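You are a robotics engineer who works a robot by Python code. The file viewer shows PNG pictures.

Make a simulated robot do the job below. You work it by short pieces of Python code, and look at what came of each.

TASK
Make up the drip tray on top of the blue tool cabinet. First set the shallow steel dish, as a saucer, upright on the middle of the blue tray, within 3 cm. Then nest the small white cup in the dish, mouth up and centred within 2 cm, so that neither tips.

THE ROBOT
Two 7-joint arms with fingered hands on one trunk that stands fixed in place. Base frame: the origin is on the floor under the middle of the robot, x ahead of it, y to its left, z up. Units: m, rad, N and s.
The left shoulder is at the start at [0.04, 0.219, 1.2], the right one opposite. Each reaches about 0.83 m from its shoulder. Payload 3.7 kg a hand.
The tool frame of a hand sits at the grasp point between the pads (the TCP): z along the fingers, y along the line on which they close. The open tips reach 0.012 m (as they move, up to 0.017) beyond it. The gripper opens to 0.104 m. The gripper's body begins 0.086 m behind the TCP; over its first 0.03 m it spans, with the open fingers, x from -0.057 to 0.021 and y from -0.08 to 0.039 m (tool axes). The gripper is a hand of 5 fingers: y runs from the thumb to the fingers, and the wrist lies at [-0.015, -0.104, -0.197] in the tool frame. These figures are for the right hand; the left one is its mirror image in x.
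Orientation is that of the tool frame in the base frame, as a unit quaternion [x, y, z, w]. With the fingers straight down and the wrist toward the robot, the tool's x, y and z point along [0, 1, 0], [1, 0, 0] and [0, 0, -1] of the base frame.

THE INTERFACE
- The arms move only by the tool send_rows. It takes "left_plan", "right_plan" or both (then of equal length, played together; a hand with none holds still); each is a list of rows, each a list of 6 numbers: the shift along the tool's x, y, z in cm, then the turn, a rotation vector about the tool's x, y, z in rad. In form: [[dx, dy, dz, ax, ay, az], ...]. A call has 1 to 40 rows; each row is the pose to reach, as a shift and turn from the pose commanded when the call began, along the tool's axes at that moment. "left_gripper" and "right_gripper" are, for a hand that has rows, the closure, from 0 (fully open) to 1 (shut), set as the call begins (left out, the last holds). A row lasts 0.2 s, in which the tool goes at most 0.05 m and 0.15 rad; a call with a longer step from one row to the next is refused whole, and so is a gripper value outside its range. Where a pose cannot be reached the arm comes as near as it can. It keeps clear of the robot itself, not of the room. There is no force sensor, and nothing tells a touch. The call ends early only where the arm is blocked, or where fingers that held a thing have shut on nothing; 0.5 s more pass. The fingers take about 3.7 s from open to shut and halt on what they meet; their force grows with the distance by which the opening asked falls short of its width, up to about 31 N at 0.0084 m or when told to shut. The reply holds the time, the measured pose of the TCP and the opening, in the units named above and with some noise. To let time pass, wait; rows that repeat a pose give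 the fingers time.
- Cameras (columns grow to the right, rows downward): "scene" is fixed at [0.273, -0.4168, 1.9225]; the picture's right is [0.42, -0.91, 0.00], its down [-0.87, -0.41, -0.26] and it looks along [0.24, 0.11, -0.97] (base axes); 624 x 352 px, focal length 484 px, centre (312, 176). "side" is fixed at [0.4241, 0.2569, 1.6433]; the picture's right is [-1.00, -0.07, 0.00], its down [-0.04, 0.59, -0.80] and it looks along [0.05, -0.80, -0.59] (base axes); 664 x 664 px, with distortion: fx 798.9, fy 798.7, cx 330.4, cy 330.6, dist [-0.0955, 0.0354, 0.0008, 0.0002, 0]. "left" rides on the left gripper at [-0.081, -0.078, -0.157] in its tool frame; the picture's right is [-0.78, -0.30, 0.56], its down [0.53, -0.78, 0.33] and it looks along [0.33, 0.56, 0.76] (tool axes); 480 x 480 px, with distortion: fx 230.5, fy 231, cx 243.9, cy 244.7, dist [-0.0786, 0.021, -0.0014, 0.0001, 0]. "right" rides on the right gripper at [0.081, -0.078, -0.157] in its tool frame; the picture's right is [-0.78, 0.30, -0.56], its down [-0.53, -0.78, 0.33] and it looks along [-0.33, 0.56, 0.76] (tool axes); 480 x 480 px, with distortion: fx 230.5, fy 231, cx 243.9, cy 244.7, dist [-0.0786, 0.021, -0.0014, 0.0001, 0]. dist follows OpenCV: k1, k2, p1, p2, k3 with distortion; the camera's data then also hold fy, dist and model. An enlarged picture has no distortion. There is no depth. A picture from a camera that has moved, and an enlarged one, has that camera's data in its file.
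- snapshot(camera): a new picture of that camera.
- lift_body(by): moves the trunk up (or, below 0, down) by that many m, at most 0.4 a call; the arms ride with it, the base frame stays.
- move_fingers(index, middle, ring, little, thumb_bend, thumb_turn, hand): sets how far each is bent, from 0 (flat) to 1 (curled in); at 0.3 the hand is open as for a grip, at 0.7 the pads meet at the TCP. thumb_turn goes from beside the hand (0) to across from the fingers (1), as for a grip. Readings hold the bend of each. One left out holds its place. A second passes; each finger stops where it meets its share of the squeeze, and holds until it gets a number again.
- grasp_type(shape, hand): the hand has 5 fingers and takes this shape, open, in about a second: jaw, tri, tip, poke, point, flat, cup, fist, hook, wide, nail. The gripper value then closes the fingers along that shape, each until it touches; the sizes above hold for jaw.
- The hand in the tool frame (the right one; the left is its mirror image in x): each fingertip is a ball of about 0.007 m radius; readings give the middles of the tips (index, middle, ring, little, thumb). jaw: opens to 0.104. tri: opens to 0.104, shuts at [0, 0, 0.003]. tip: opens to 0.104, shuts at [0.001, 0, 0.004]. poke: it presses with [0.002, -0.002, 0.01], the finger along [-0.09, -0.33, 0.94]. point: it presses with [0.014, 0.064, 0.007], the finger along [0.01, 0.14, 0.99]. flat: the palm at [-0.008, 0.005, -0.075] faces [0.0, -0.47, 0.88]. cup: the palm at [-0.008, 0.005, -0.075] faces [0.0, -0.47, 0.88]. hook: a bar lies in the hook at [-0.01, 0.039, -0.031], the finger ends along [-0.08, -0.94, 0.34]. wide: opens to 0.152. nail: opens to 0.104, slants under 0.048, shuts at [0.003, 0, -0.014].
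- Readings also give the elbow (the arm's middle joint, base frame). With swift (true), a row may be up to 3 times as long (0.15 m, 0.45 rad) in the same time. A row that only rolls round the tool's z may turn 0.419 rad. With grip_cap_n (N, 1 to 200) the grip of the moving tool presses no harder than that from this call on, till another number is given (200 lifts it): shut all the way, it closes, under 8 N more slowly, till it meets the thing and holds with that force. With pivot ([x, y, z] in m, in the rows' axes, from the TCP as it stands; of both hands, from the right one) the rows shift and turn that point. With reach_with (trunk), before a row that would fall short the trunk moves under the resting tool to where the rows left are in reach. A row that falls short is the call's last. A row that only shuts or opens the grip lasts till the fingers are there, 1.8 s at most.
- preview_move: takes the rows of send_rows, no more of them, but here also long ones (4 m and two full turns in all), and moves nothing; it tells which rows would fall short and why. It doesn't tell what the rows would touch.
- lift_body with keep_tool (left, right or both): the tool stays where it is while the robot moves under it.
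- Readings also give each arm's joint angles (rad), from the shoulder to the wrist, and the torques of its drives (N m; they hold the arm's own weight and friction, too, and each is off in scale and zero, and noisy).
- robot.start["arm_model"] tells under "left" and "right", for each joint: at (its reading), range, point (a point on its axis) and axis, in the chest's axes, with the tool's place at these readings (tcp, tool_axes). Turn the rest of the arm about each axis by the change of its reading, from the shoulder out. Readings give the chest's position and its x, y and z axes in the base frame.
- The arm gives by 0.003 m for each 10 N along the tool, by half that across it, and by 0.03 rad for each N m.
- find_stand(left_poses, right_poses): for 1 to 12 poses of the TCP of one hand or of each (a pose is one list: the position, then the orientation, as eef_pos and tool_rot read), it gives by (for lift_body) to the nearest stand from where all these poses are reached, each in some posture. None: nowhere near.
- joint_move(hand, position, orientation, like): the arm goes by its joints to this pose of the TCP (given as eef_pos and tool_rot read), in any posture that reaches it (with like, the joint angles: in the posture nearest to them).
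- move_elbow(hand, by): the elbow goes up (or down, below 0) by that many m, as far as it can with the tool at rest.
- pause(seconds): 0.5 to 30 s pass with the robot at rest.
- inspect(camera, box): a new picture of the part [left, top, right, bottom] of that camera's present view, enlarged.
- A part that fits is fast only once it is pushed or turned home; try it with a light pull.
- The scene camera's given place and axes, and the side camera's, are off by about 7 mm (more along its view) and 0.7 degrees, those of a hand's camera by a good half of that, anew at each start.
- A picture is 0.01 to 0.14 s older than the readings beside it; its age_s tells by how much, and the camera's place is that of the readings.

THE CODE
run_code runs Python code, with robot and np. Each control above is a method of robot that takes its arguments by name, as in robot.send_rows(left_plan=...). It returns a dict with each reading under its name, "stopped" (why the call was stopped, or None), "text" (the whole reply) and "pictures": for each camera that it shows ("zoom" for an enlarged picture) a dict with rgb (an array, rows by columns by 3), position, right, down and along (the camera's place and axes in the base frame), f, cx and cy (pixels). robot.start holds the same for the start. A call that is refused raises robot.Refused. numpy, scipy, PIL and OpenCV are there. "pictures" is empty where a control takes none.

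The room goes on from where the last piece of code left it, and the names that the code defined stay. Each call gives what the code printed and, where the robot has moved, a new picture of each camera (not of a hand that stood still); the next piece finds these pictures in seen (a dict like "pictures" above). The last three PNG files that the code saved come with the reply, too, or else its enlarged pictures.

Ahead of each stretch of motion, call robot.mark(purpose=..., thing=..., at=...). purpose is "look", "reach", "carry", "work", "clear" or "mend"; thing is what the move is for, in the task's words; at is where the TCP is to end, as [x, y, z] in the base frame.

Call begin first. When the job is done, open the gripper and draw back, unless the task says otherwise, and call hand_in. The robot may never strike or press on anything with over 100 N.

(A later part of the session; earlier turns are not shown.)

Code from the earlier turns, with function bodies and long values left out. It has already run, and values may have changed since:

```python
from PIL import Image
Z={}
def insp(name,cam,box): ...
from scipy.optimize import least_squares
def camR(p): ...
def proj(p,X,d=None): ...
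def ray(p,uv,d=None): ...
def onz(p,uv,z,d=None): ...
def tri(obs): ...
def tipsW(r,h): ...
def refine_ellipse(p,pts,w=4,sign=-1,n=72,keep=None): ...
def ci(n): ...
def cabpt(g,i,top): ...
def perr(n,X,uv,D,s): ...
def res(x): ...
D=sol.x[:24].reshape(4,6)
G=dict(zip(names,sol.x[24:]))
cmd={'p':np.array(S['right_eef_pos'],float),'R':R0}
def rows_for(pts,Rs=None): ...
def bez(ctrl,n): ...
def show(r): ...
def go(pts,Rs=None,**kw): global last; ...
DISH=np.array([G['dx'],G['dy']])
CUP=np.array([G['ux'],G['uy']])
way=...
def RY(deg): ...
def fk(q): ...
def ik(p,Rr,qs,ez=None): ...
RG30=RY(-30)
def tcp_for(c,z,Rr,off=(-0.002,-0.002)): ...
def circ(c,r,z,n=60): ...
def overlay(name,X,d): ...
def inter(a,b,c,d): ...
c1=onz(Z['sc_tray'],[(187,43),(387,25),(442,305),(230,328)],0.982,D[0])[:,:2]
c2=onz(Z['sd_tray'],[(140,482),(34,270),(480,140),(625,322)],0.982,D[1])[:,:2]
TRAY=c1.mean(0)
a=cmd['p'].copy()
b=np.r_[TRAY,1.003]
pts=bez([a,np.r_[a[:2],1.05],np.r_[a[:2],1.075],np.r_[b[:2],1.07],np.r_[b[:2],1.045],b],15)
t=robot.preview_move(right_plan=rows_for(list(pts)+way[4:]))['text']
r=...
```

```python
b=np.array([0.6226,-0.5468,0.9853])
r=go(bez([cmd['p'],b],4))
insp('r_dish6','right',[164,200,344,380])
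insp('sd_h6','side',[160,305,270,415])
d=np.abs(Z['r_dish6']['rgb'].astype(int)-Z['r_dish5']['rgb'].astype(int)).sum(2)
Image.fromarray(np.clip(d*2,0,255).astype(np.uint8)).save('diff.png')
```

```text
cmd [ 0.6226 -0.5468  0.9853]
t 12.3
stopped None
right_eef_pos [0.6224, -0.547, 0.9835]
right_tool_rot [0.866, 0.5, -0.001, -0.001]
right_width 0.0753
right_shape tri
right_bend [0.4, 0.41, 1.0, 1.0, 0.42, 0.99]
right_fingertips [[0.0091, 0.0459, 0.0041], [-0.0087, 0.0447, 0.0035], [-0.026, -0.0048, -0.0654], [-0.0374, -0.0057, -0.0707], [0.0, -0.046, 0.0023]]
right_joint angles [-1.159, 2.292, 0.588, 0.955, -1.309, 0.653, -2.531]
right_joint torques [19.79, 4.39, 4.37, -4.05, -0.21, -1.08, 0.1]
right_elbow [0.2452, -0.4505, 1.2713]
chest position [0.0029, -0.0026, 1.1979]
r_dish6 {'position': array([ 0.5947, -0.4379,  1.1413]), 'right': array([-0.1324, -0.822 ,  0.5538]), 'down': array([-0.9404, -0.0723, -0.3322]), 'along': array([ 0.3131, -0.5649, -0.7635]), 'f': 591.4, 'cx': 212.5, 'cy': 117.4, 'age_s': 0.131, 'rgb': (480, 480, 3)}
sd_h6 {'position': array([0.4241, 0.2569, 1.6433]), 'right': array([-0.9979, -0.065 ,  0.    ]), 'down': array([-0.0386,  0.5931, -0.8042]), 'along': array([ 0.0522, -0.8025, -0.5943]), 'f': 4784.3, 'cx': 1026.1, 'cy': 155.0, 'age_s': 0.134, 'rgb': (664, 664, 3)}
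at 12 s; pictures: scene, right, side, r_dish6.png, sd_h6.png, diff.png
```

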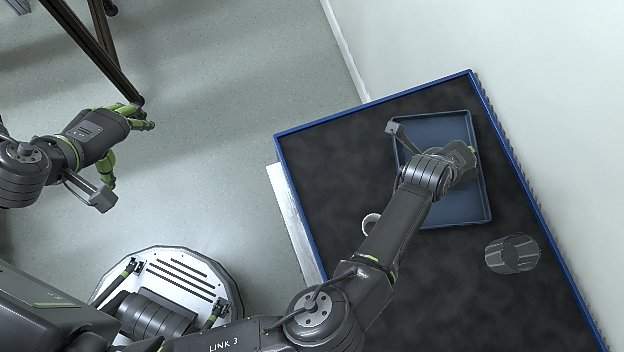

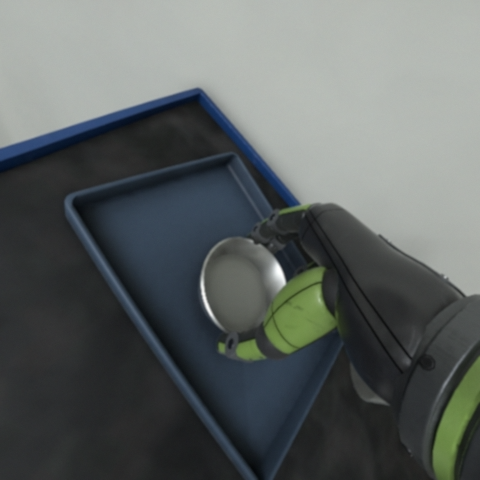

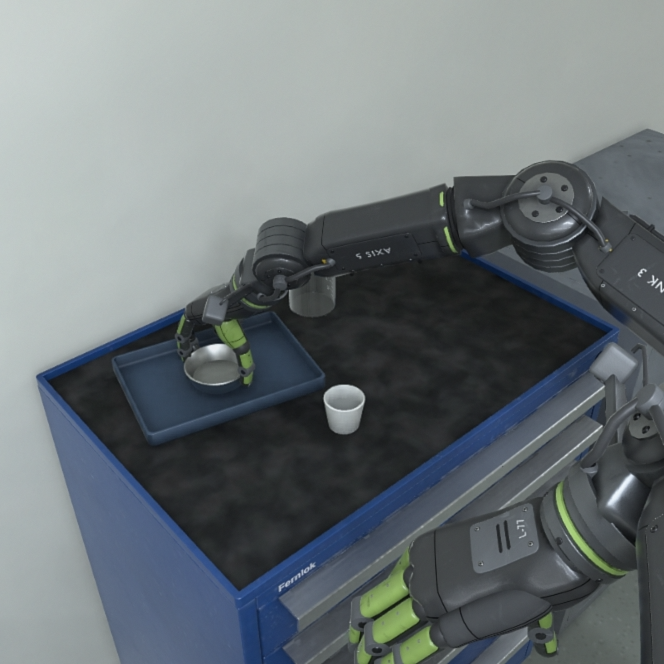

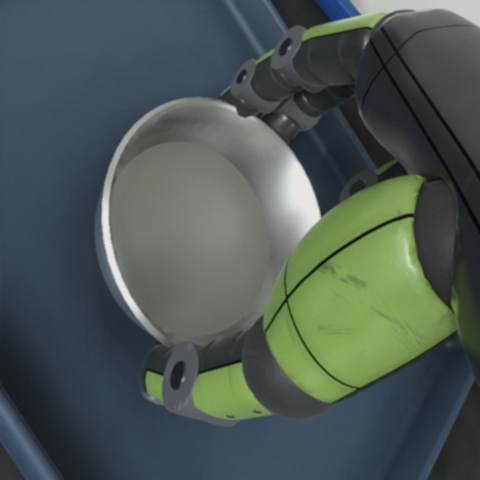

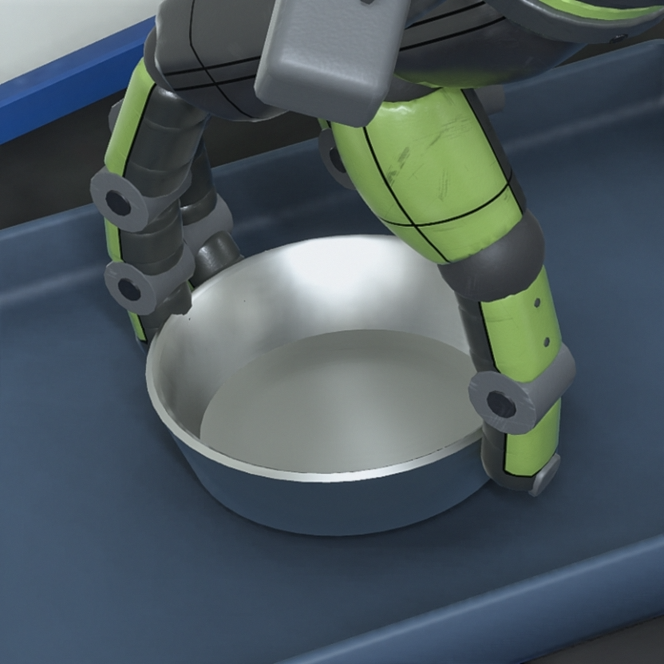

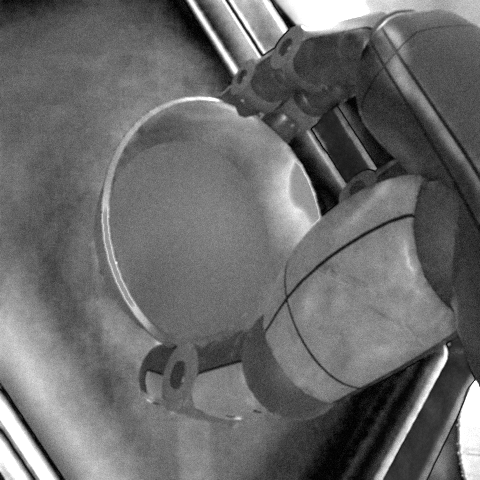

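```python
robot.mark(purpose='clear',thing='shallow steel dish',at=[float(v) for v in cmd['p']])
r=go([cmd['p']],right_gripper=0.0)
insp('r_dish7','right',[164,200,344,380])
insp('sd_h7','side',[160,305,270,415])
CUP2=CUP+[0.0008,-0.0002]
a=cmd['p'].copy(); b=tcp_for(CUP2,0.998,RG30,(0,0))
pts=bez([a,np.r_[a[:2],1.06],np.r_[a[:2],1.075],np.r_[b[:2],1.075],np.r_[b[:2],1.06],b],14)
print(pts)
print(robot.preview_move(right_plan=rows_for(list(pts)+way[8:]))['text'])
```

```text
cmd [ 0.6226 -0.5468  0.9853]
t 14.3
stopped None
right_eef_pos [0.6221, -0.5467, 0.9835]
right_tool_rot [0.866, 0.5, -0.001, -0.001]
right_width 0.0961
right_shape tri
right_bend [0.3, 0.3, 0.95, 0.96, 0.35, 0.97]
right_fingertips [[0.0089, 0.0583, 0.0029], [-0.0094, 0.0598, 0.0033], [-0.0252, -0.0067, -0.0555], [-0.0356, -0.0073, -0.0618], [-0.0004, -0.0599, 0.001]]
right_joint angles [-1.157, 2.292, 0.586, 0.956, -1.309, 0.653, -2.529]
right_joint torques [19.45, 3.8, 4.32, -3.76, -0.22, -0.91, 0.08]
right_elbow [0.2452, -0.4505, 1.2713]
chest position [0.0028, -0.0025, 1.1979]
r_dish7 {'position': array([ 0.5944, -0.4376,  1.1413]), 'right': array([-0.1326, -0.8219,  0.5539]), 'down': array([-0.9404, -0.0722, -0.3322]), 'along': array([ 0.313 , -0.565 , -0.7634]), 'f': 591.4, 'cx': 212.5, 'cy': 117.4, 'age_s': 0.122, 'rgb': (480, 480, 3)}
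sd_h7 {'position': array([0.4241, 0.2569, 1.6433]), 'right': array([-0.9979, -0.065 ,  0.    ]), 'down': array([-0.0386,  0.5931, -0.8042]), 'along': array([ 0.0522, -0.8025, -0.5943]), 'f': 4784.3, 'cx': 1026.1, 'cy': 155.0, 'age_s': 0.135, 'rgb': (664, 664, 3)}
[[ 0.6226 -0.5468  0.9888]
 [ 0.6225 -0.5468  0.9991]
 [ 0.6214 -0.5463  1.0156]
 [ 0.6148 -0.5435  1.0362]
 [ 0.5966 -0.5358  1.0531]
 [ 0.5708 -0.5249  1.0618]
 [ 0.5425 -0.5129  1.065 ]
 [ 0.5141 -0.5008  1.064 ]
 [ 0.4876 -0.4896  1.0585]
 [ 0.4661 -0.4805  1.0466]
 [ 0.4556 -0.4761  1.0281]
 [ 0.4536 -0.4752  1.0118]
 [ 0.4534 -0.4751  1.0015]
 [ 0.4534 -0.4751  0.998 ]]
every row is in reach
right fingertips at the last pose, as now bent (base frame): [[0.474, -0.442, 1.176], [0.467, -0.458, 1.175], [0.401, -0.439, 1.235], [0.394, -0.448, 1.241], [0.367, -0.39, 1.178]]
at 17 s; pictures: scene, right, side, r_dish7.png, sd_h7.png
```

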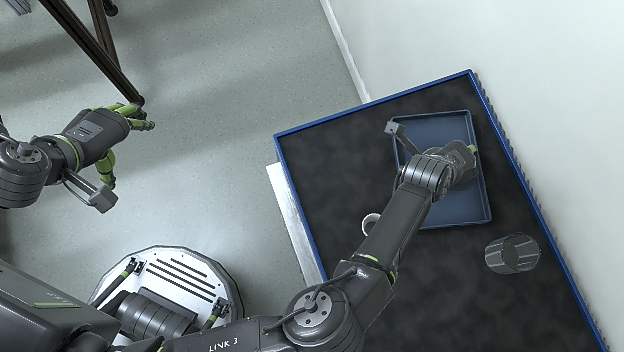

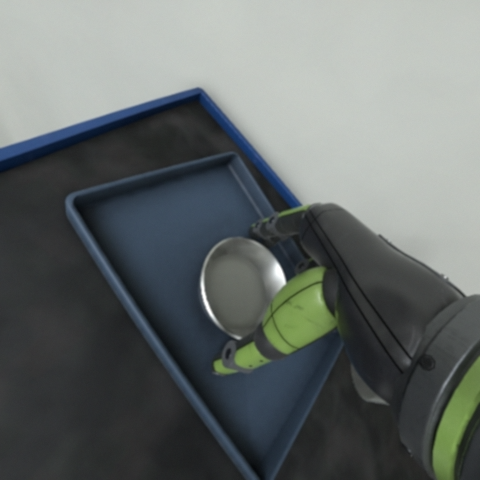

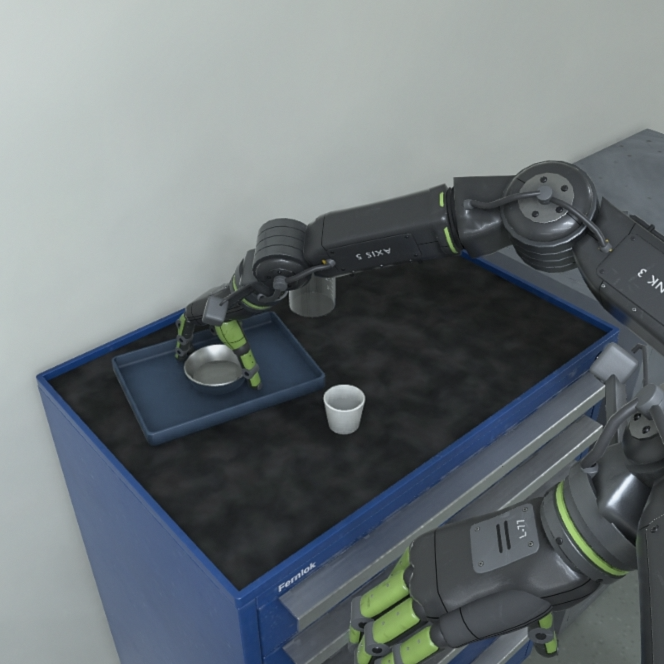

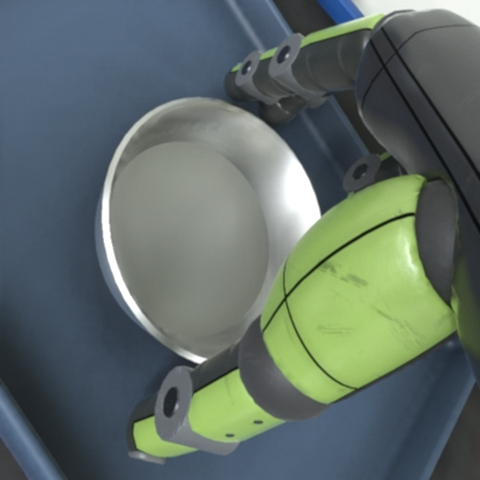

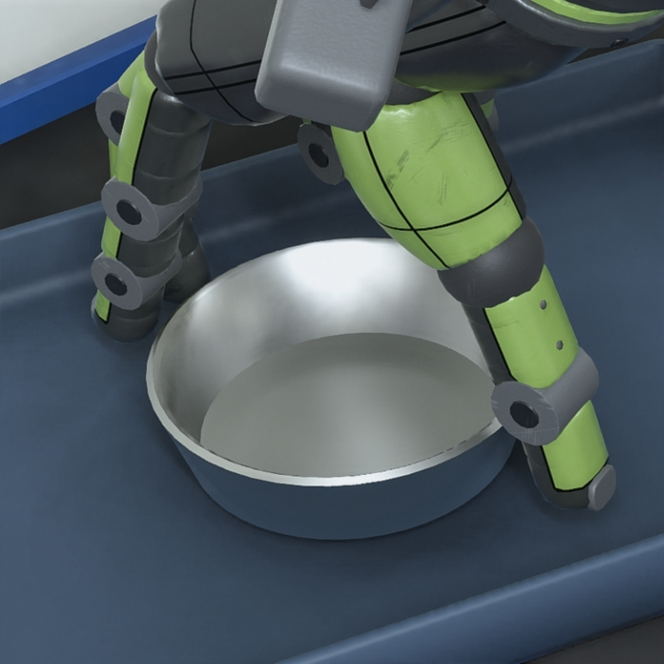

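```python
robot.mark(purpose='reach',thing='small white cup',at=[float(v) for v in pts[-1]])
r=go(pts)
insp('sc_d8','scene',[370,100,510,240])
insp('sd_d8','side',[160,305,270,415])
insp('r_cup8','right',[164,200,344,380])
overlay('r_cup8',np.r_[circ(CUP2,G['ur'],G['uz']),circ(CUP2,G['ub'],G['z0'],20)],D[2])
```

```text
cmd [ 0.4534 -0.4751  0.998 ]
t 20.8
stopped None
right_eef_pos [0.4529, -0.4754, 0.998]
right_tool_rot [0.866, 0.5, -0.001, -0.001]
right_width 0.0961
right_shape tri
right_bend [0.3, 0.3, 0.95, 0.96, 0.35, 0.97]
right_fingertips [[0.0089, 0.0583, 0.0029], [-0.0094, 0.0598, 0.0033], [-0.0255, -0.0074, -0.055], [-0.0356, -0.0073, -0.0618], [-0.0004, -0.0599, 0.001]]
right_joint angles [-0.298, 1.895, 0.054, 1.936, -2.007, 0.904, -1.904]
right_joint torques [10.23, 9.5, 6.24, -1.4, -0.45, -0.43, 0.09]
right_elbow [0.0896, -0.5182, 1.2946]
chest position [0.0023, -0.0026, 1.1992]
sc_d8 {'position': array([ 0.273 , -0.4168,  1.9225]), 'right': array([ 0.4244, -0.9055,  0.    ]), 'down': array([-0.874 , -0.4096, -0.2613]), 'along': array([ 0.2366,  0.1109, -0.9653]), 'f': 1215.8, 'cx': -9.8, 'cy': 191.1, 'age_s': 0.12, 'rgb': (352, 624, 3)}
sd_d8 {'position': array([0.4241, 0.2569, 1.6433]), 'right': array([-0.9979, -0.065 ,  0.    ]), 'down': array([-0.0386,  0.5931, -0.8042]), 'along': array([ 0.0522, -0.8025, -0.5943]), 'f': 4784.3, 'cx': 1026.1, 'cy': 155.0, 'age_s': 0.107, 'rgb': (664, 664, 3)}
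r_cup8 {'position': array([ 0.4257, -0.3657,  1.1556]), 'right': array([-0.1312, -0.8218,  0.5543]), 'down': array([-0.9403, -0.0738, -0.3321]), 'along': array([ 0.3139, -0.5649, -0.7631]), 'f': 591.4, 'cx': 212.5, 'cy': 117.4, 'age_s': 0.114, 'rgb': (480, 480, 3)}
at 23 s; pictures: scene, right, side, sc_d8.png, sd_d8.png, r_cup8.png
```

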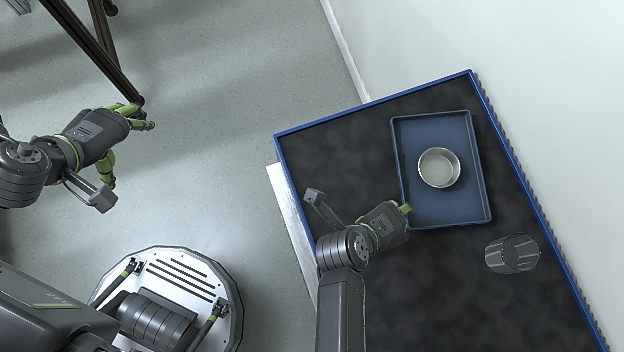

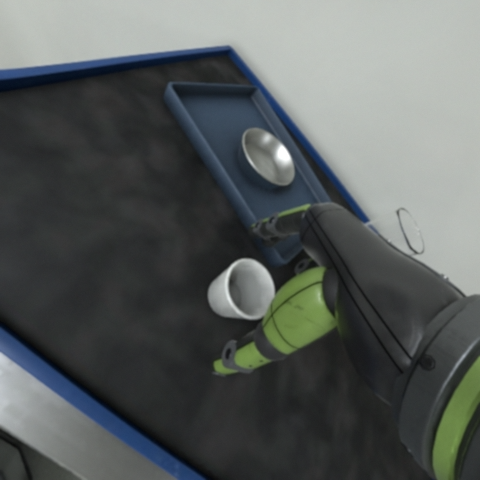

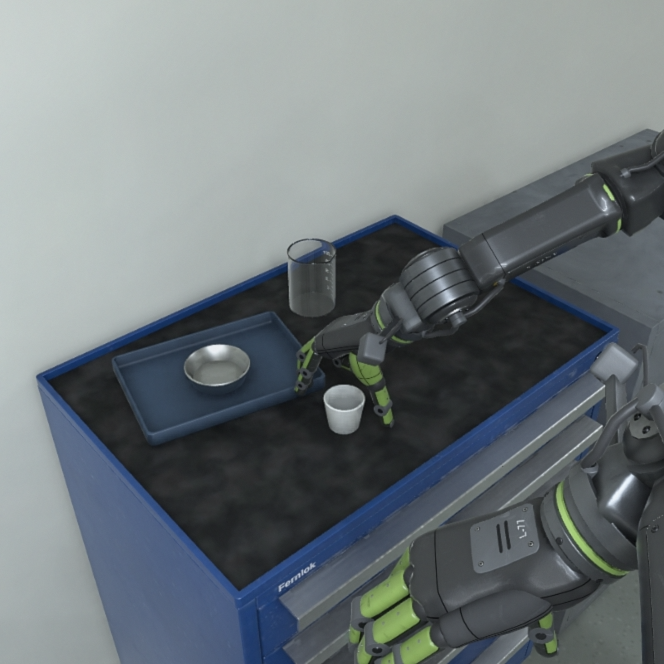

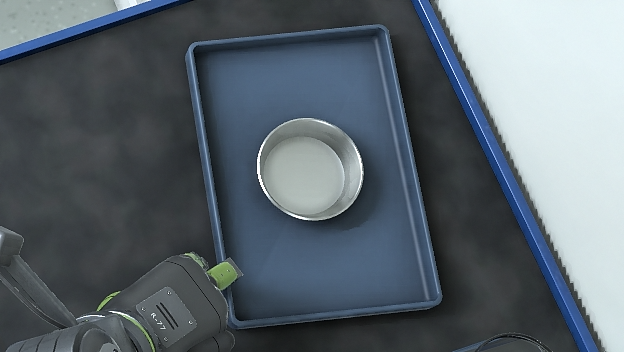

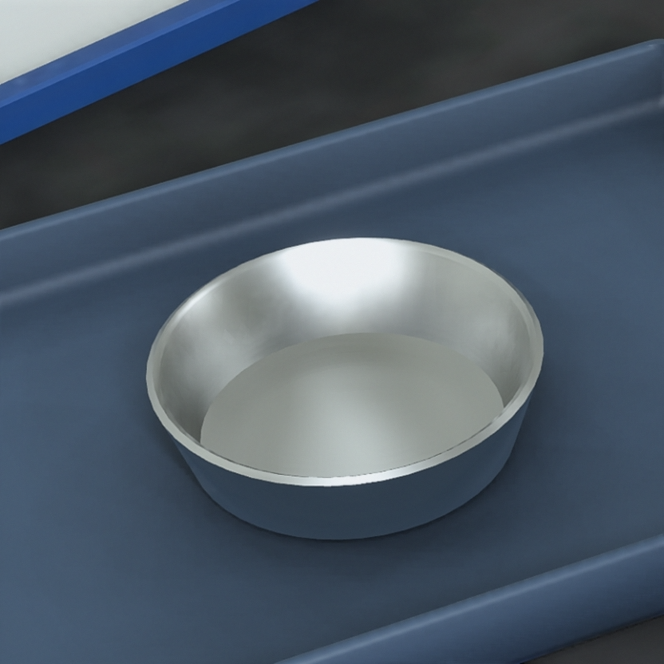

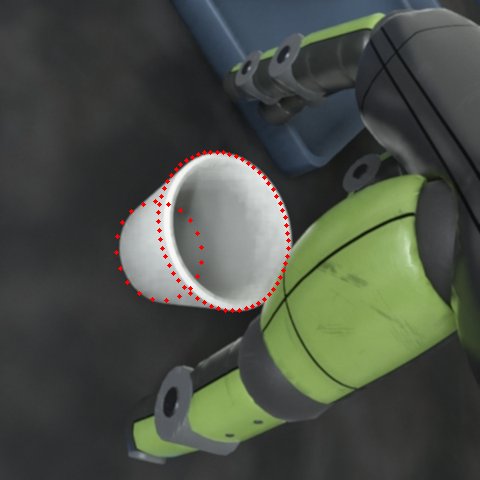

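```python
r=go([cmd['p']],right_gripper=1.0,grip_cap_n=8)
e1=refine_ellipse(Z['sc_d8'],[(257,168),(364,171),(308,118),(313,220),(272,132),(348,207)],w=3)
e2=refine_ellipse(Z['sd_d8'],[(146,372),(544,346),(360,237),(330,486),(220,466),(470,446),(210,282),(490,270)])
def fitc(obs,r0,x):
    def f(x):
        return np.concatenate([np.hypot(*(onz(p,e,x[2],d)[:,:2]-x[:2]).T)-r0 for p,e,d in obs])*1000
    s=least_squares(f,x,loss='soft_l1');return s.x,np.sqrt((s.fun**2).mean())
DN,err=fitc([(Z['sc_d8'],e1,D[0]),(Z['sd_d8'],e2,D[1])],G['dr'],[0.62,-0.55,0.987]);print('dish',DN,err,'tray',TRAY)
# inner floor of the dish
fl=[(Z['sc_dish'],np.array([(231,180),(387,185),(308,107),(310,257),(254,128),(363,237)]),D[0]),
    (Z['sd_dish'],np.array([(163,385),(350,250),(516,365),(220,293),(460,281)]),D[1]),
    (Z['r_dish2'],np.array([(205,111),(325,245),(215,372),(101,235)]),D[2])]
s=least_squares(lambda x:np.concatenate([np.hypot(*(onz(p,e,x[0],d)[:,:2]-DISH).T)-x[1] for p,e,d in fl])*1000,[0.963,0.033]);print('floor',s.x,s.fun.round(1))
insp('r_cup9','right',[164,200,344,380])
insp('sd_cup9','side',[290,335,400,445])
overlay('r_cup9',np.r_[circ(CUP2,G['ur'],G['uz'],30),circ(CUP2,G['ub'],G['z0'],20)],D[2])
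overlay('sd_cup9',np.r_[circ(CUP,G['ur'],G['uz'],30),circ(CUP,G['ub'],G['z0'],20)],D[1])
```

```text
cmd [ 0.4534 -0.4751  0.998 ]
t 28.4
stopped None
right_eef_pos [0.4529, -0.4748, 0.9974]
right_tool_rot [0.866, 0.5, -0.001, -0.001]
right_width 0.04
right_shape tri
right_bend [0.56, 0.55, 0.99, 1.0, 0.53, 1.0]
right_fingertips [[0.0089, 0.0243, 0.0037], [-0.0077, 0.0268, 0.0042], [-0.0259, -0.0088, -0.0612], [-0.0353, -0.0087, -0.0672], [-0.0002, -0.0287, 0.0032]]
right_joint angles [-0.307, 1.897, 0.059, 1.932, -2.007, 0.901, -1.904]
right_joint torques [10.64, 9.83, 6.42, -1.59, -0.39, -0.39, 0.07]
right_elbow [0.0912, -0.5185, 1.2914]
chest position [0.0023, -0.0025, 1.1992]
dish [ 0.6214 -0.5457  0.9894] 0.23660987422748428 tray [ 0.6228 -0.548 ]
floor [0.9663 0.0329] [ 0.   0.4  0.2  0.4  0.   0.5  0.1 -0.1  0.4 -0.2 -0.4  0.   0.2 -0.1 -1.2]
r_cup9 {'position': array([ 0.4257, -0.3657,  1.1555]), 'right': array([-0.1312, -0.8218,  0.5544]), 'down': array([-0.9404, -0.0738, -0.332 ]), 'along': array([ 0.3138, -0.5649, -0.7631]), 'f': 591.4, 'cx': 212.5, 'cy': 117.4, 'age_s': 0.113, 'rgb': (480, 480, 3)}
sd_cup9 {'position': array([0.4241, 0.2569, 1.6433]), 'right': array([-0.9979, -0.065 ,  0.    ]), 'down': array([-0.0386,  0.5931, -0.8042]), 'along': array([ 0.0522, -0.8025, -0.5943]), 'f': 4809.5, 'cx': 243.8, 'cy': -26.7, 'age_s': 0.115, 'rgb': (664, 664, 3)}
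at 28 s; pictures: scene, right, side, r_cup9.png, sd_cup9.png
```

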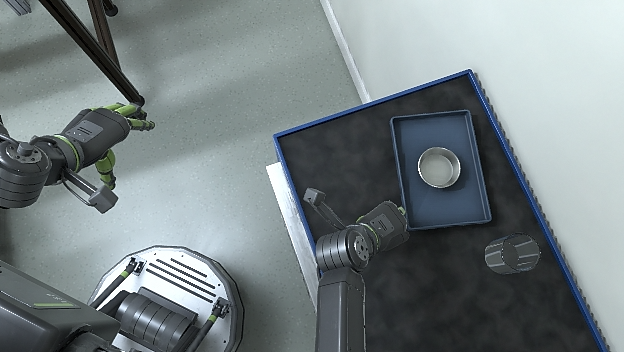

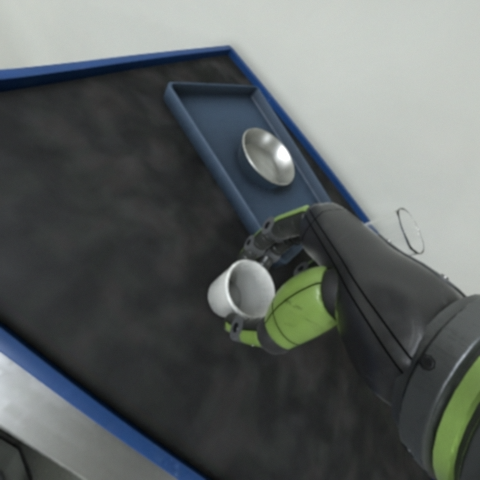

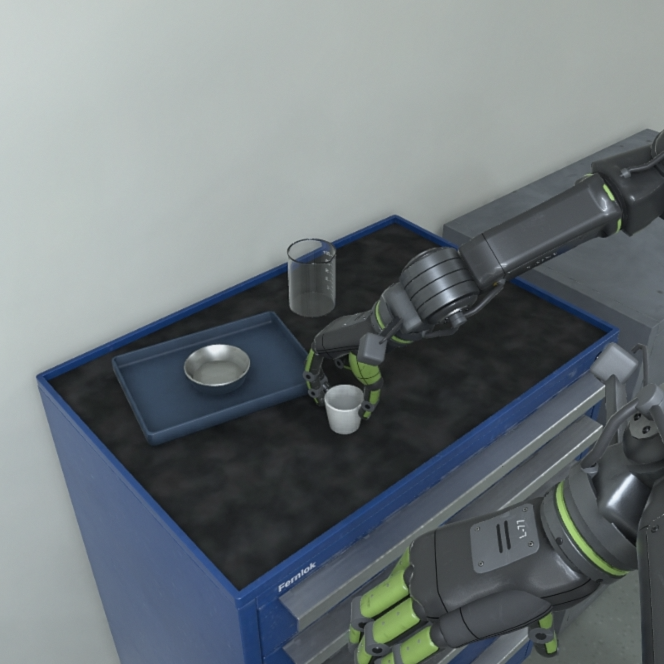

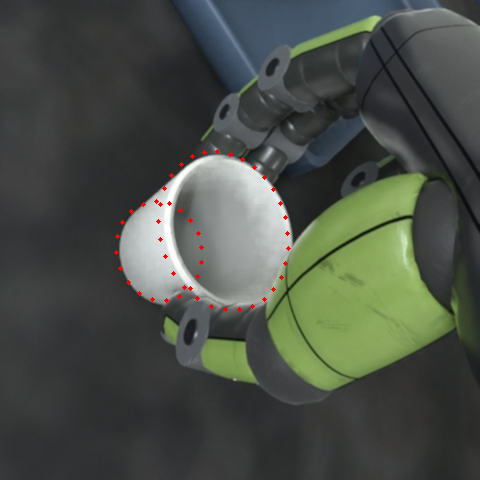

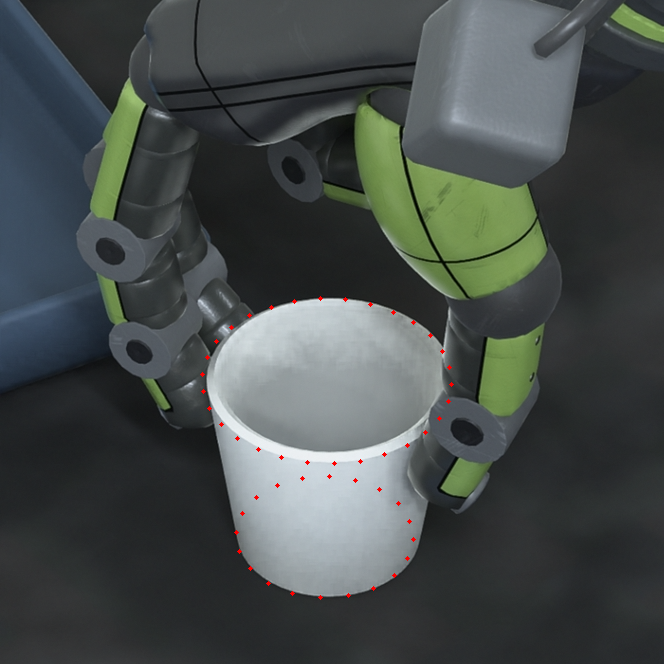

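```python
a=cmd['p'].copy(); b=np.array([0.6230,-0.5463,1.0055])
pts=bez([a,np.r_[a[:2],1.06],np.r_[a[:2],1.09],np.r_[b[:2],1.09],np.r_[b[:2],1.07],b],17)
print(pts)
t=robot.preview_move(right_plan=rows_for(list(pts)+way[11:]))['text'];print(t)
if t.startswith('every row'):
    robot.mark(purpose='carry',thing='small white cup',at=[float(v) for v in b])
    r=go(pts)
    insp('r_cup10','right',[164,200,344,380])
    insp('sd_cup10','side',[160,295,270,405])
```

```text
[[ 0.4534 -0.4751  1.0004]
 [ 0.4535 -0.4751  1.0074]
 [ 0.454  -0.4754  1.0188]
 [ 0.4568 -0.4765  1.034 ]
 [ 0.4654 -0.4802  1.0503]
 [ 0.4815 -0.4869  1.0632]
 [ 0.5022 -0.4956  1.0714]
 [ 0.5251 -0.5052  1.0757]
 [ 0.5487 -0.5151  1.0767]
 [ 0.5719 -0.5248  1.0746]
 [ 0.5932 -0.5338  1.0685]
 [ 0.6103 -0.541   1.0572]
 [ 0.6196 -0.5449  1.0414]
 [ 0.6224 -0.5461  1.0263]
 [ 0.623  -0.5463  1.0149]
 [ 0.623  -0.5463  1.0079]
 [ 0.623  -0.5463  1.0055]]
every row is in reach
right fingertips at the last pose, as now bent (base frame): [[0.445, -0.425, 1.175], [0.439, -0.441, 1.175], [0.4, -0.438, 1.24], [0.394, -0.448, 1.246], [0.394, -0.406, 1.176]]
cmd [ 0.623  -0.5463  1.0055]
t 32.4
stopped None
right_eef_pos [0.6225, -0.5466, 1.0041]
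right_tool_rot [0.866, 0.5, 0.0, -0.001]
right_width 0.04
right_shape tri
right_bend [0.56, 0.55, 1.0, 1.0, 0.53, 1.0]
right_fingertips [[0.0089, 0.0243, 0.0037], [-0.0077, 0.0268, 0.0042], [-0.0255, -0.0051, -0.0652], [-0.0372, -0.0052, -0.071], [-0.0002, -0.0287, 0.0032]]
right_joint angles [-1.1, 2.311, 0.527, 0.962, -1.253, 0.665, -2.552]
right_joint torques [17.6, 3.63, 3.66, -3.79, -0.14, -0.61, 0.0]
right_elbow [0.2478, -0.4495, 1.2877]
chest position [0.0031, -0.0028, 1.1993]
r_cup10 {'position': array([ 0.5945, -0.4371,  1.1624]), 'right': array([-0.1317, -0.8222,  0.5536]), 'down': array([-0.9395, -0.0746, -0.3342]), 'along': array([ 0.3161, -0.5642, -0.7627]), 'f': 591.4, 'cx': 212.5, 'cy': 117.4, 'age_s': 0.13, 'rgb': (480, 480, 3)}
sd_cup10 {'position': array([0.4241, 0.2569, 1.6433]), 'right': array([-0.9979, -0.065 ,  0.    ]), 'down': array([-0.0386,  0.5931, -0.8042]), 'along': array([ 0.0522, -0.8025, -0.5943]), 'f': 4787.9, 'cx': 1026.3, 'cy': 215.0, 'age_s': 0.133, 'rgb': (664, 664, 3)}
at 32 s; pictures: scene, right, side, r_cup10.png, sd_cup10.png
```

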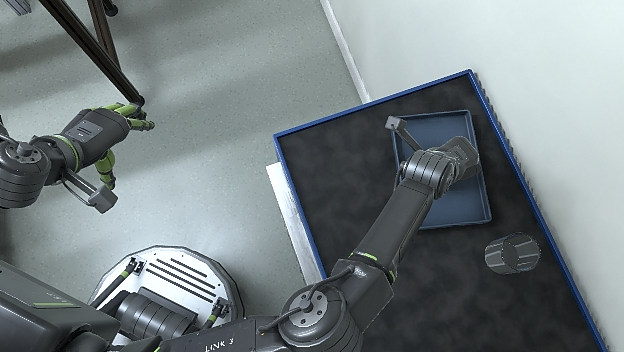

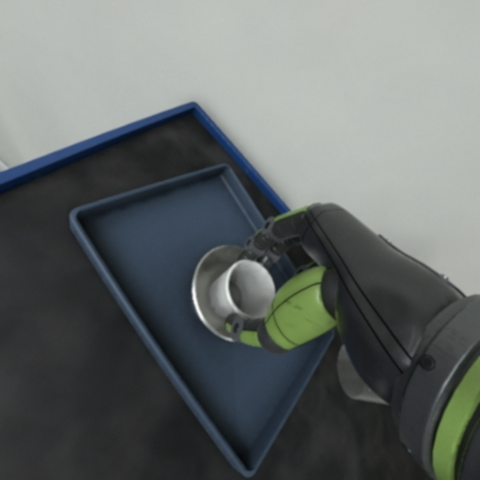

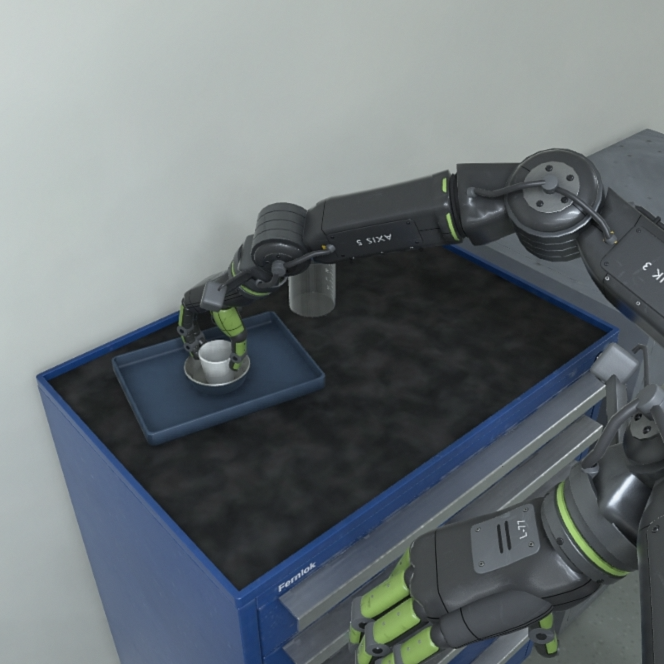

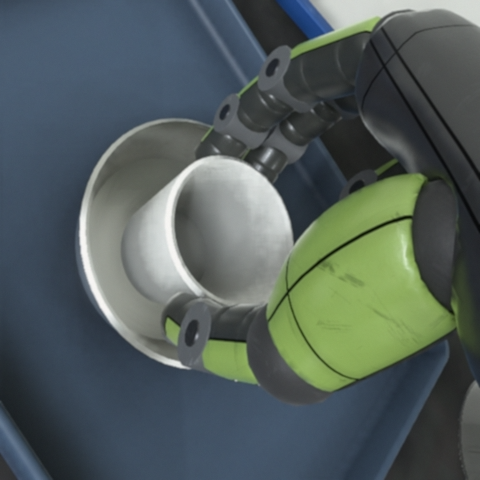

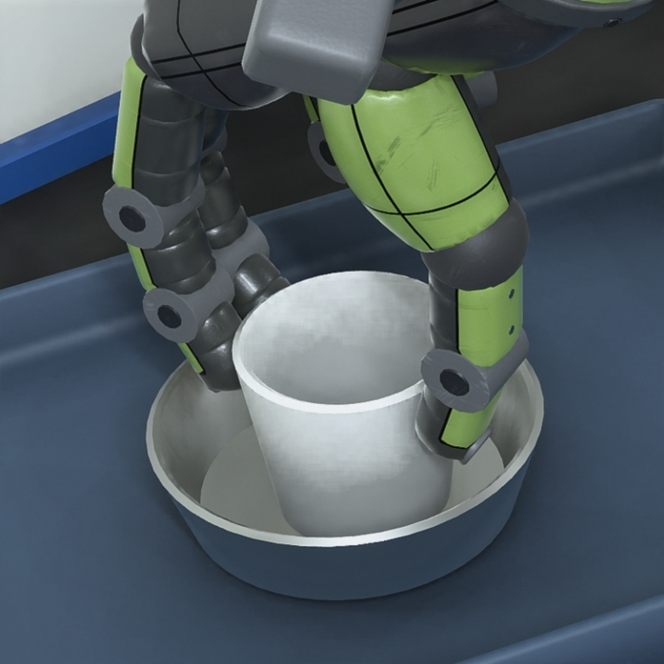

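```python
END=np.array([0.43,-0.42,1.17])
robot.mark(purpose='clear',thing='small white cup',at=[float(v) for v in END])
r=go([cmd['p']],right_gripper=0.25)
insp('r_cup11','right',[164,200,344,380])
insp('sd_cup11','side',[160,295,270,405])
```

```text
cmd [ 0.623  -0.5463  1.0055]
t 33.9
stopped None
right_eef_pos [0.6221, -0.5459, 1.0031]
right_tool_rot [0.866, 0.5, -0.001, -0.001]
right_width 0.0777
right_shape tri
right_bend [0.4, 0.4, 0.96, 0.97, 0.4, 0.99]
right_fingertips [[0.0093, 0.046, 0.0039], [-0.008, 0.0464, 0.0042], [-0.0246, -0.0066, -0.0575], [-0.0365, -0.0076, -0.0642], [-0.0011, -0.0482, 0.0028]]
right_joint angles [-1.1, 2.309, 0.527, 0.962, -1.253, 0.665, -2.552]
right_joint torques [19.45, 4.6, 4.23, -4.1, -0.21, -0.92, 0.07]
right_elbow [0.2478, -0.4495, 1.2877]
chest position [0.0034, -0.0031, 1.1993]
r_cup11 {'position': array([ 0.5945, -0.4378,  1.1615]), 'right': array([-0.1339, -0.8207,  0.5555]), 'down': array([-0.9401, -0.0723, -0.3334]), 'along': array([ 0.3137, -0.5668, -0.7618]), 'f': 591.4, 'cx': 212.5, 'cy': 117.4, 'age_s': 0.131, 'rgb': (480, 480, 3)}
sd_cup11 {'position': array([0.4241, 0.2569, 1.6433]), 'right': array([-0.9979, -0.065 ,  0.    ]), 'down': array([-0.0386,  0.5931, -0.8042]), 'along': array([ 0.0522, -0.8025, -0.5943]), 'f': 4787.9, 'cx': 1026.3, 'cy': 215.0, 'age_s': 0.133, 'rgb': (664, 664, 3)}
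at 34 s; pictures: scene, right, side, r_cup11.png, sd_cup11.png
```

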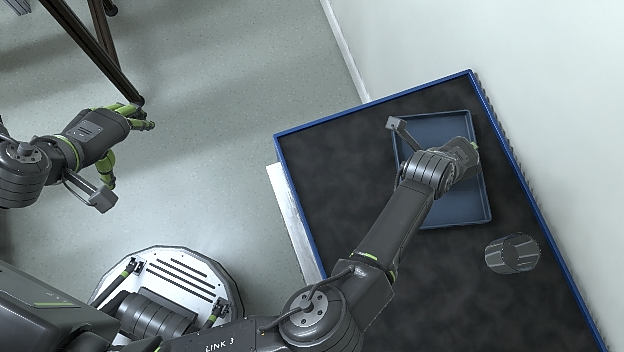

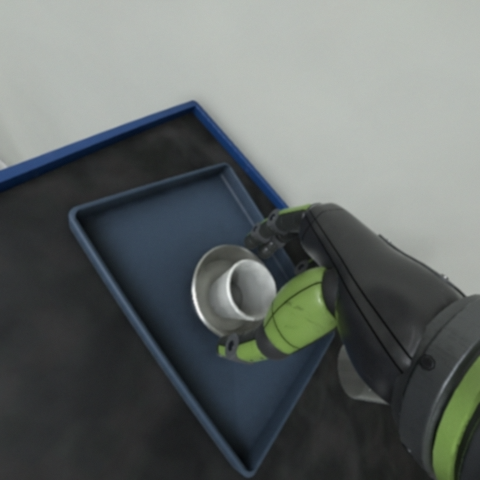

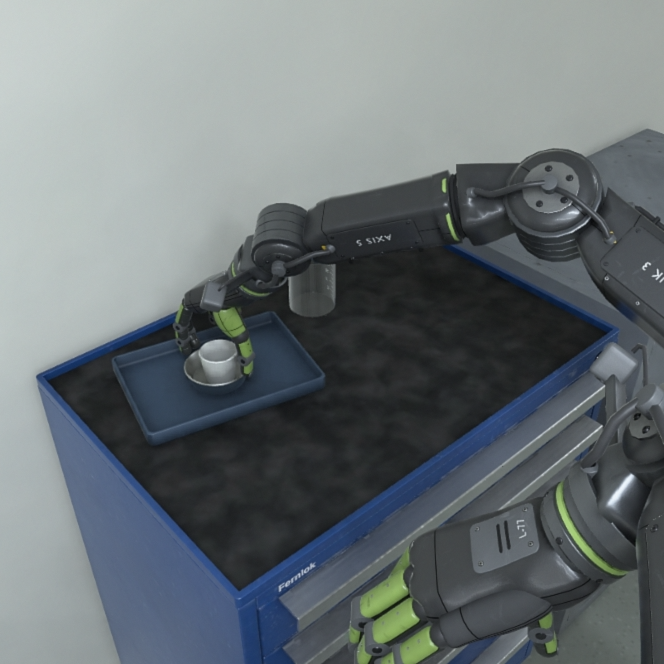

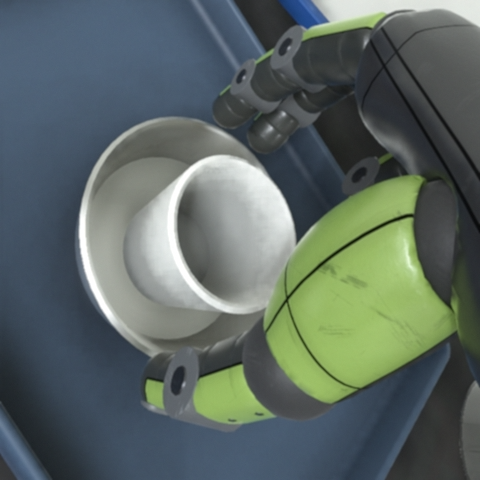

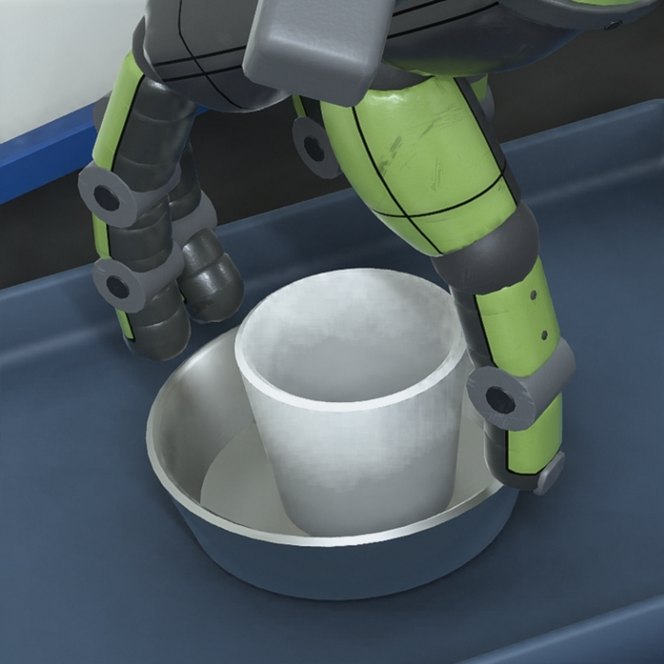

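```python
a=cmd['p'].copy()
pts=bez([a,np.r_[a[:2],1.07],np.r_[a[:2],1.13],END],12)
mx=np.linalg.norm(np.diff(pts,axis=0),axis=1).max();print(pts,mx)
t=robot.preview_move(right_plan=rows_for(pts))['text'];print(t)
if t.startswith('every row') and mx<0.05:
    r=go(pts,right_gripper=0.0)
    insp('sc_f','scene',[370,100,510,240])
    insp('sc_f2','scene',[404,131,476,203])
    insp('sd_f','side',[160,305,270,415])
```

```text
[[ 0.623  -0.5463  1.0109]
 [ 0.6227 -0.5461  1.0267]
 [ 0.6202 -0.5445  1.0516]
 [ 0.6096 -0.5375  1.0816]
 [ 0.5872 -0.5229  1.1086]
 [ 0.5575 -0.5034  1.1287]
 [ 0.5254 -0.4825  1.1432]
 [ 0.4948 -0.4624  1.1538]
 [ 0.4681 -0.4449  1.1612]
 [ 0.4475 -0.4314  1.1662]
 [ 0.4344 -0.4229  1.1691]
 [ 0.43   -0.42    1.17  ]] 0.04092753446074072
every row is in reach
right fingertips at the last pose, as now bent (base frame): [[0.474, -0.436, 1.165], [0.465, -0.45, 1.165], [0.411, -0.439, 1.226], [0.404, -0.448, 1.233], [0.387, -0.397, 1.166]]
cmd [ 0.43 -0.42  1.17]
t 36.6
stopped None
right_eef_pos [0.4304, -0.4199, 1.168]
right_tool_rot [0.866, 0.5, 0.0, -0.001]
right_width 0.1035
right_shape tri
right_bend [0.3, 0.3, 0.95, 0.96, 0.33, 0.97]
right_fingertips [[0.009, 0.0581, 0.0035], [-0.007, 0.0595, 0.004], [-0.0246, -0.0066, -0.0556], [-0.0365, -0.0082, -0.0623], [0.001, -0.0598, 0.0012]]
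right_joint angles [0.0, 2.086, 0.227, 1.97, -1.574, 1.218, -2.054]
right_joint torques [9.3, 9.07, 5.9, -3.7, -0.4, -0.44, 0.03]
right_elbow [0.0596, -0.494, 1.3612]
chest position [0.0016, -0.0015, 1.1988]
sc_f {'position': array([ 0.273 , -0.4168,  1.9225]), 'right': array([ 0.4244, -0.9055,  0.    ]), 'down': array([-0.874 , -0.4096, -0.2613]), 'along': array([ 0.2366,  0.1109, -0.9653]), 'f': 1215.8, 'cx': -9.8, 'cy': 191.1, 'age_s': 0.134, 'rgb': (352, 624, 3)}
sc_f2 {'position': array([ 0.273 , -0.4168,  1.9225]), 'right': array([ 0.4244, -0.9055,  0.    ]), 'down': array([-0.874 , -0.4096, -0.2613]), 'along': array([ 0.2366,  0.1109, -0.9653]), 'f': 2364.1, 'cx': -313.8, 'cy': 220.0, 'age_s': 0.134, 'rgb': (352, 624, 3)}
sd_f {'position': array([0.4241, 0.2569, 1.6433]), 'right': array([-0.9979, -0.065 ,  0.    ]), 'down': array([-0.0386,  0.5931, -0.8042]), 'along': array([ 0.0522, -0.8025, -0.5943]), 'f': 4784.3, 'cx': 1026.1, 'cy': 155.0, 'age_s': 0.117, 'rgb': (664, 664, 3)}
at 37 s; pictures: scene, right, side, sc_f.png, sc_f2.png, sd_f.png
```

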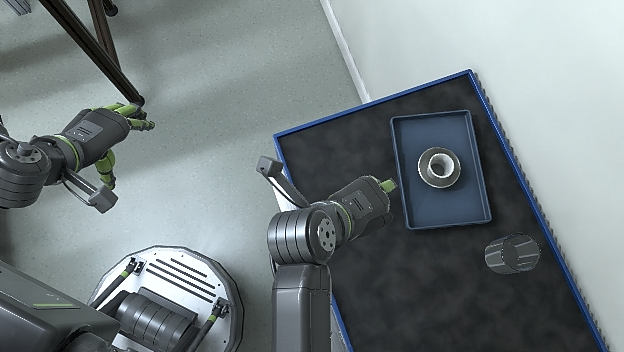

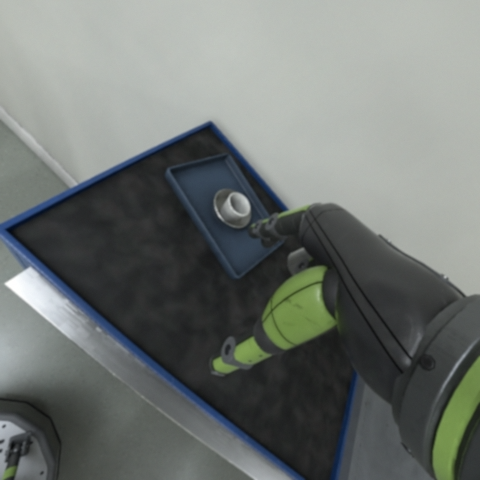

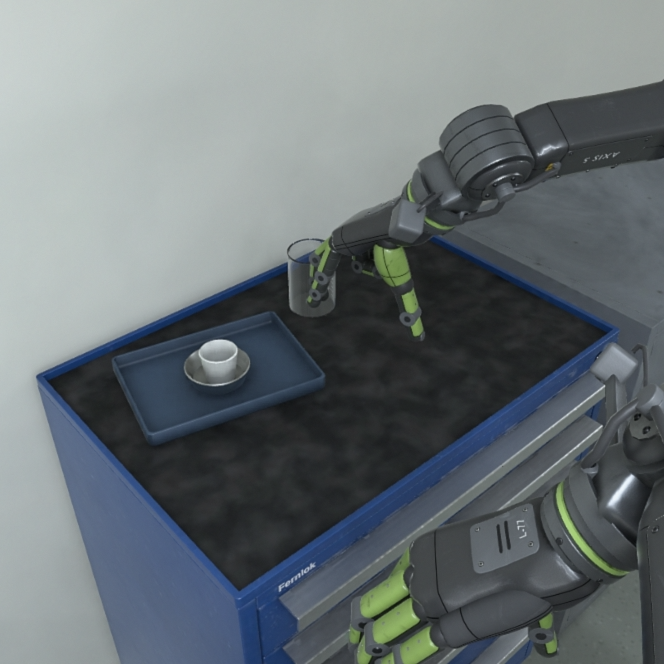

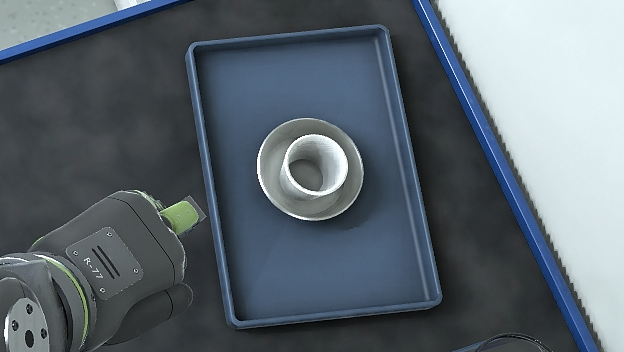

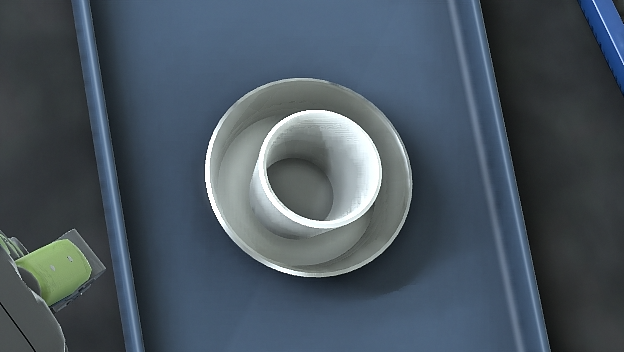

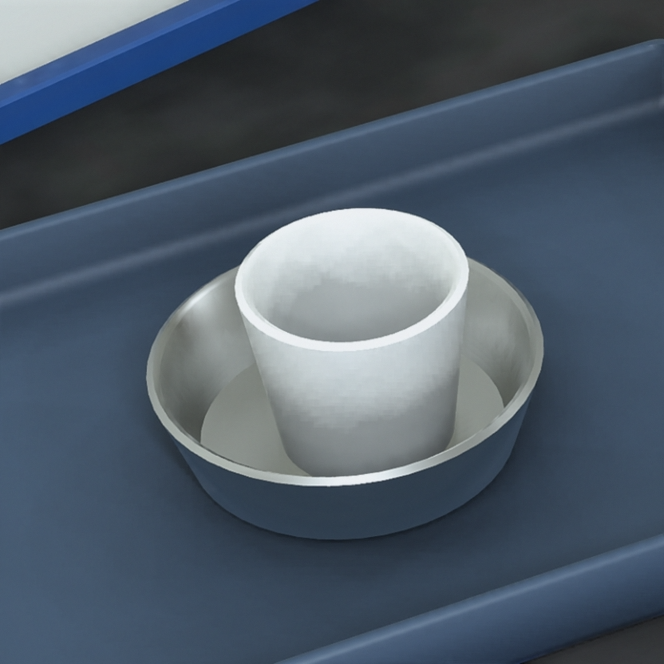

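```python
d1=refine_ellipse(Z['sc_f2'],[(205,176),(412,182),(303,78),(313,277),(235,106),(382,250)],w=3)
d2=refine_ellipse(Z['sd_f'],[(146,372),(544,346),(360,237),(330,486),(220,466),(470,446),(210,282),(490,270)],w=3)
d2=d2[~((d2[:,0]>230)&(d2[:,0]<475)&(d2[:,1]<300))]
u1=refine_ellipse(Z['sc_f2'],[(258,167),(382,172),(316,110),(323,229),(276,126),(364,212)],w=3)
u2=refine_ellipse(Z['sd_f'],[(235,287),(469,271),(360,208),(343,351),(275,228),(432,329)],w=3)
DF,e=fitc([(Z['sc_f2'],d1,D[0]),(Z['sd_f'],d2,D[1])],G['dr'],[0.62,-0.55,0.987]);print('dish',DF,e)
UF,e=fitc([(Z['sc_f2'],u1,D[0]),(Z['sd_f'],u2,D[1])],G['ur'],[0.62,-0.55,1.01]);print('cup',UF,e)
print('dish-tray mm',1000*np.linalg.norm(DF[:2]-TRAY),'cup-dish mm',1000*np.linalg.norm(UF[:2]-DF[:2]))
```

```text
dish [ 0.6215 -0.5458  0.9893] 0.16109433058408681
cup [ 0.6183 -0.5459  1.0113] 0.11044334721224634
dish-tray mm 2.5383085250367006 cup-dish mm 3.226711439462454
at 37 s; pictures: none, as the robot has not moved
```

Request:
hand_in()

```text
Handed in.
```

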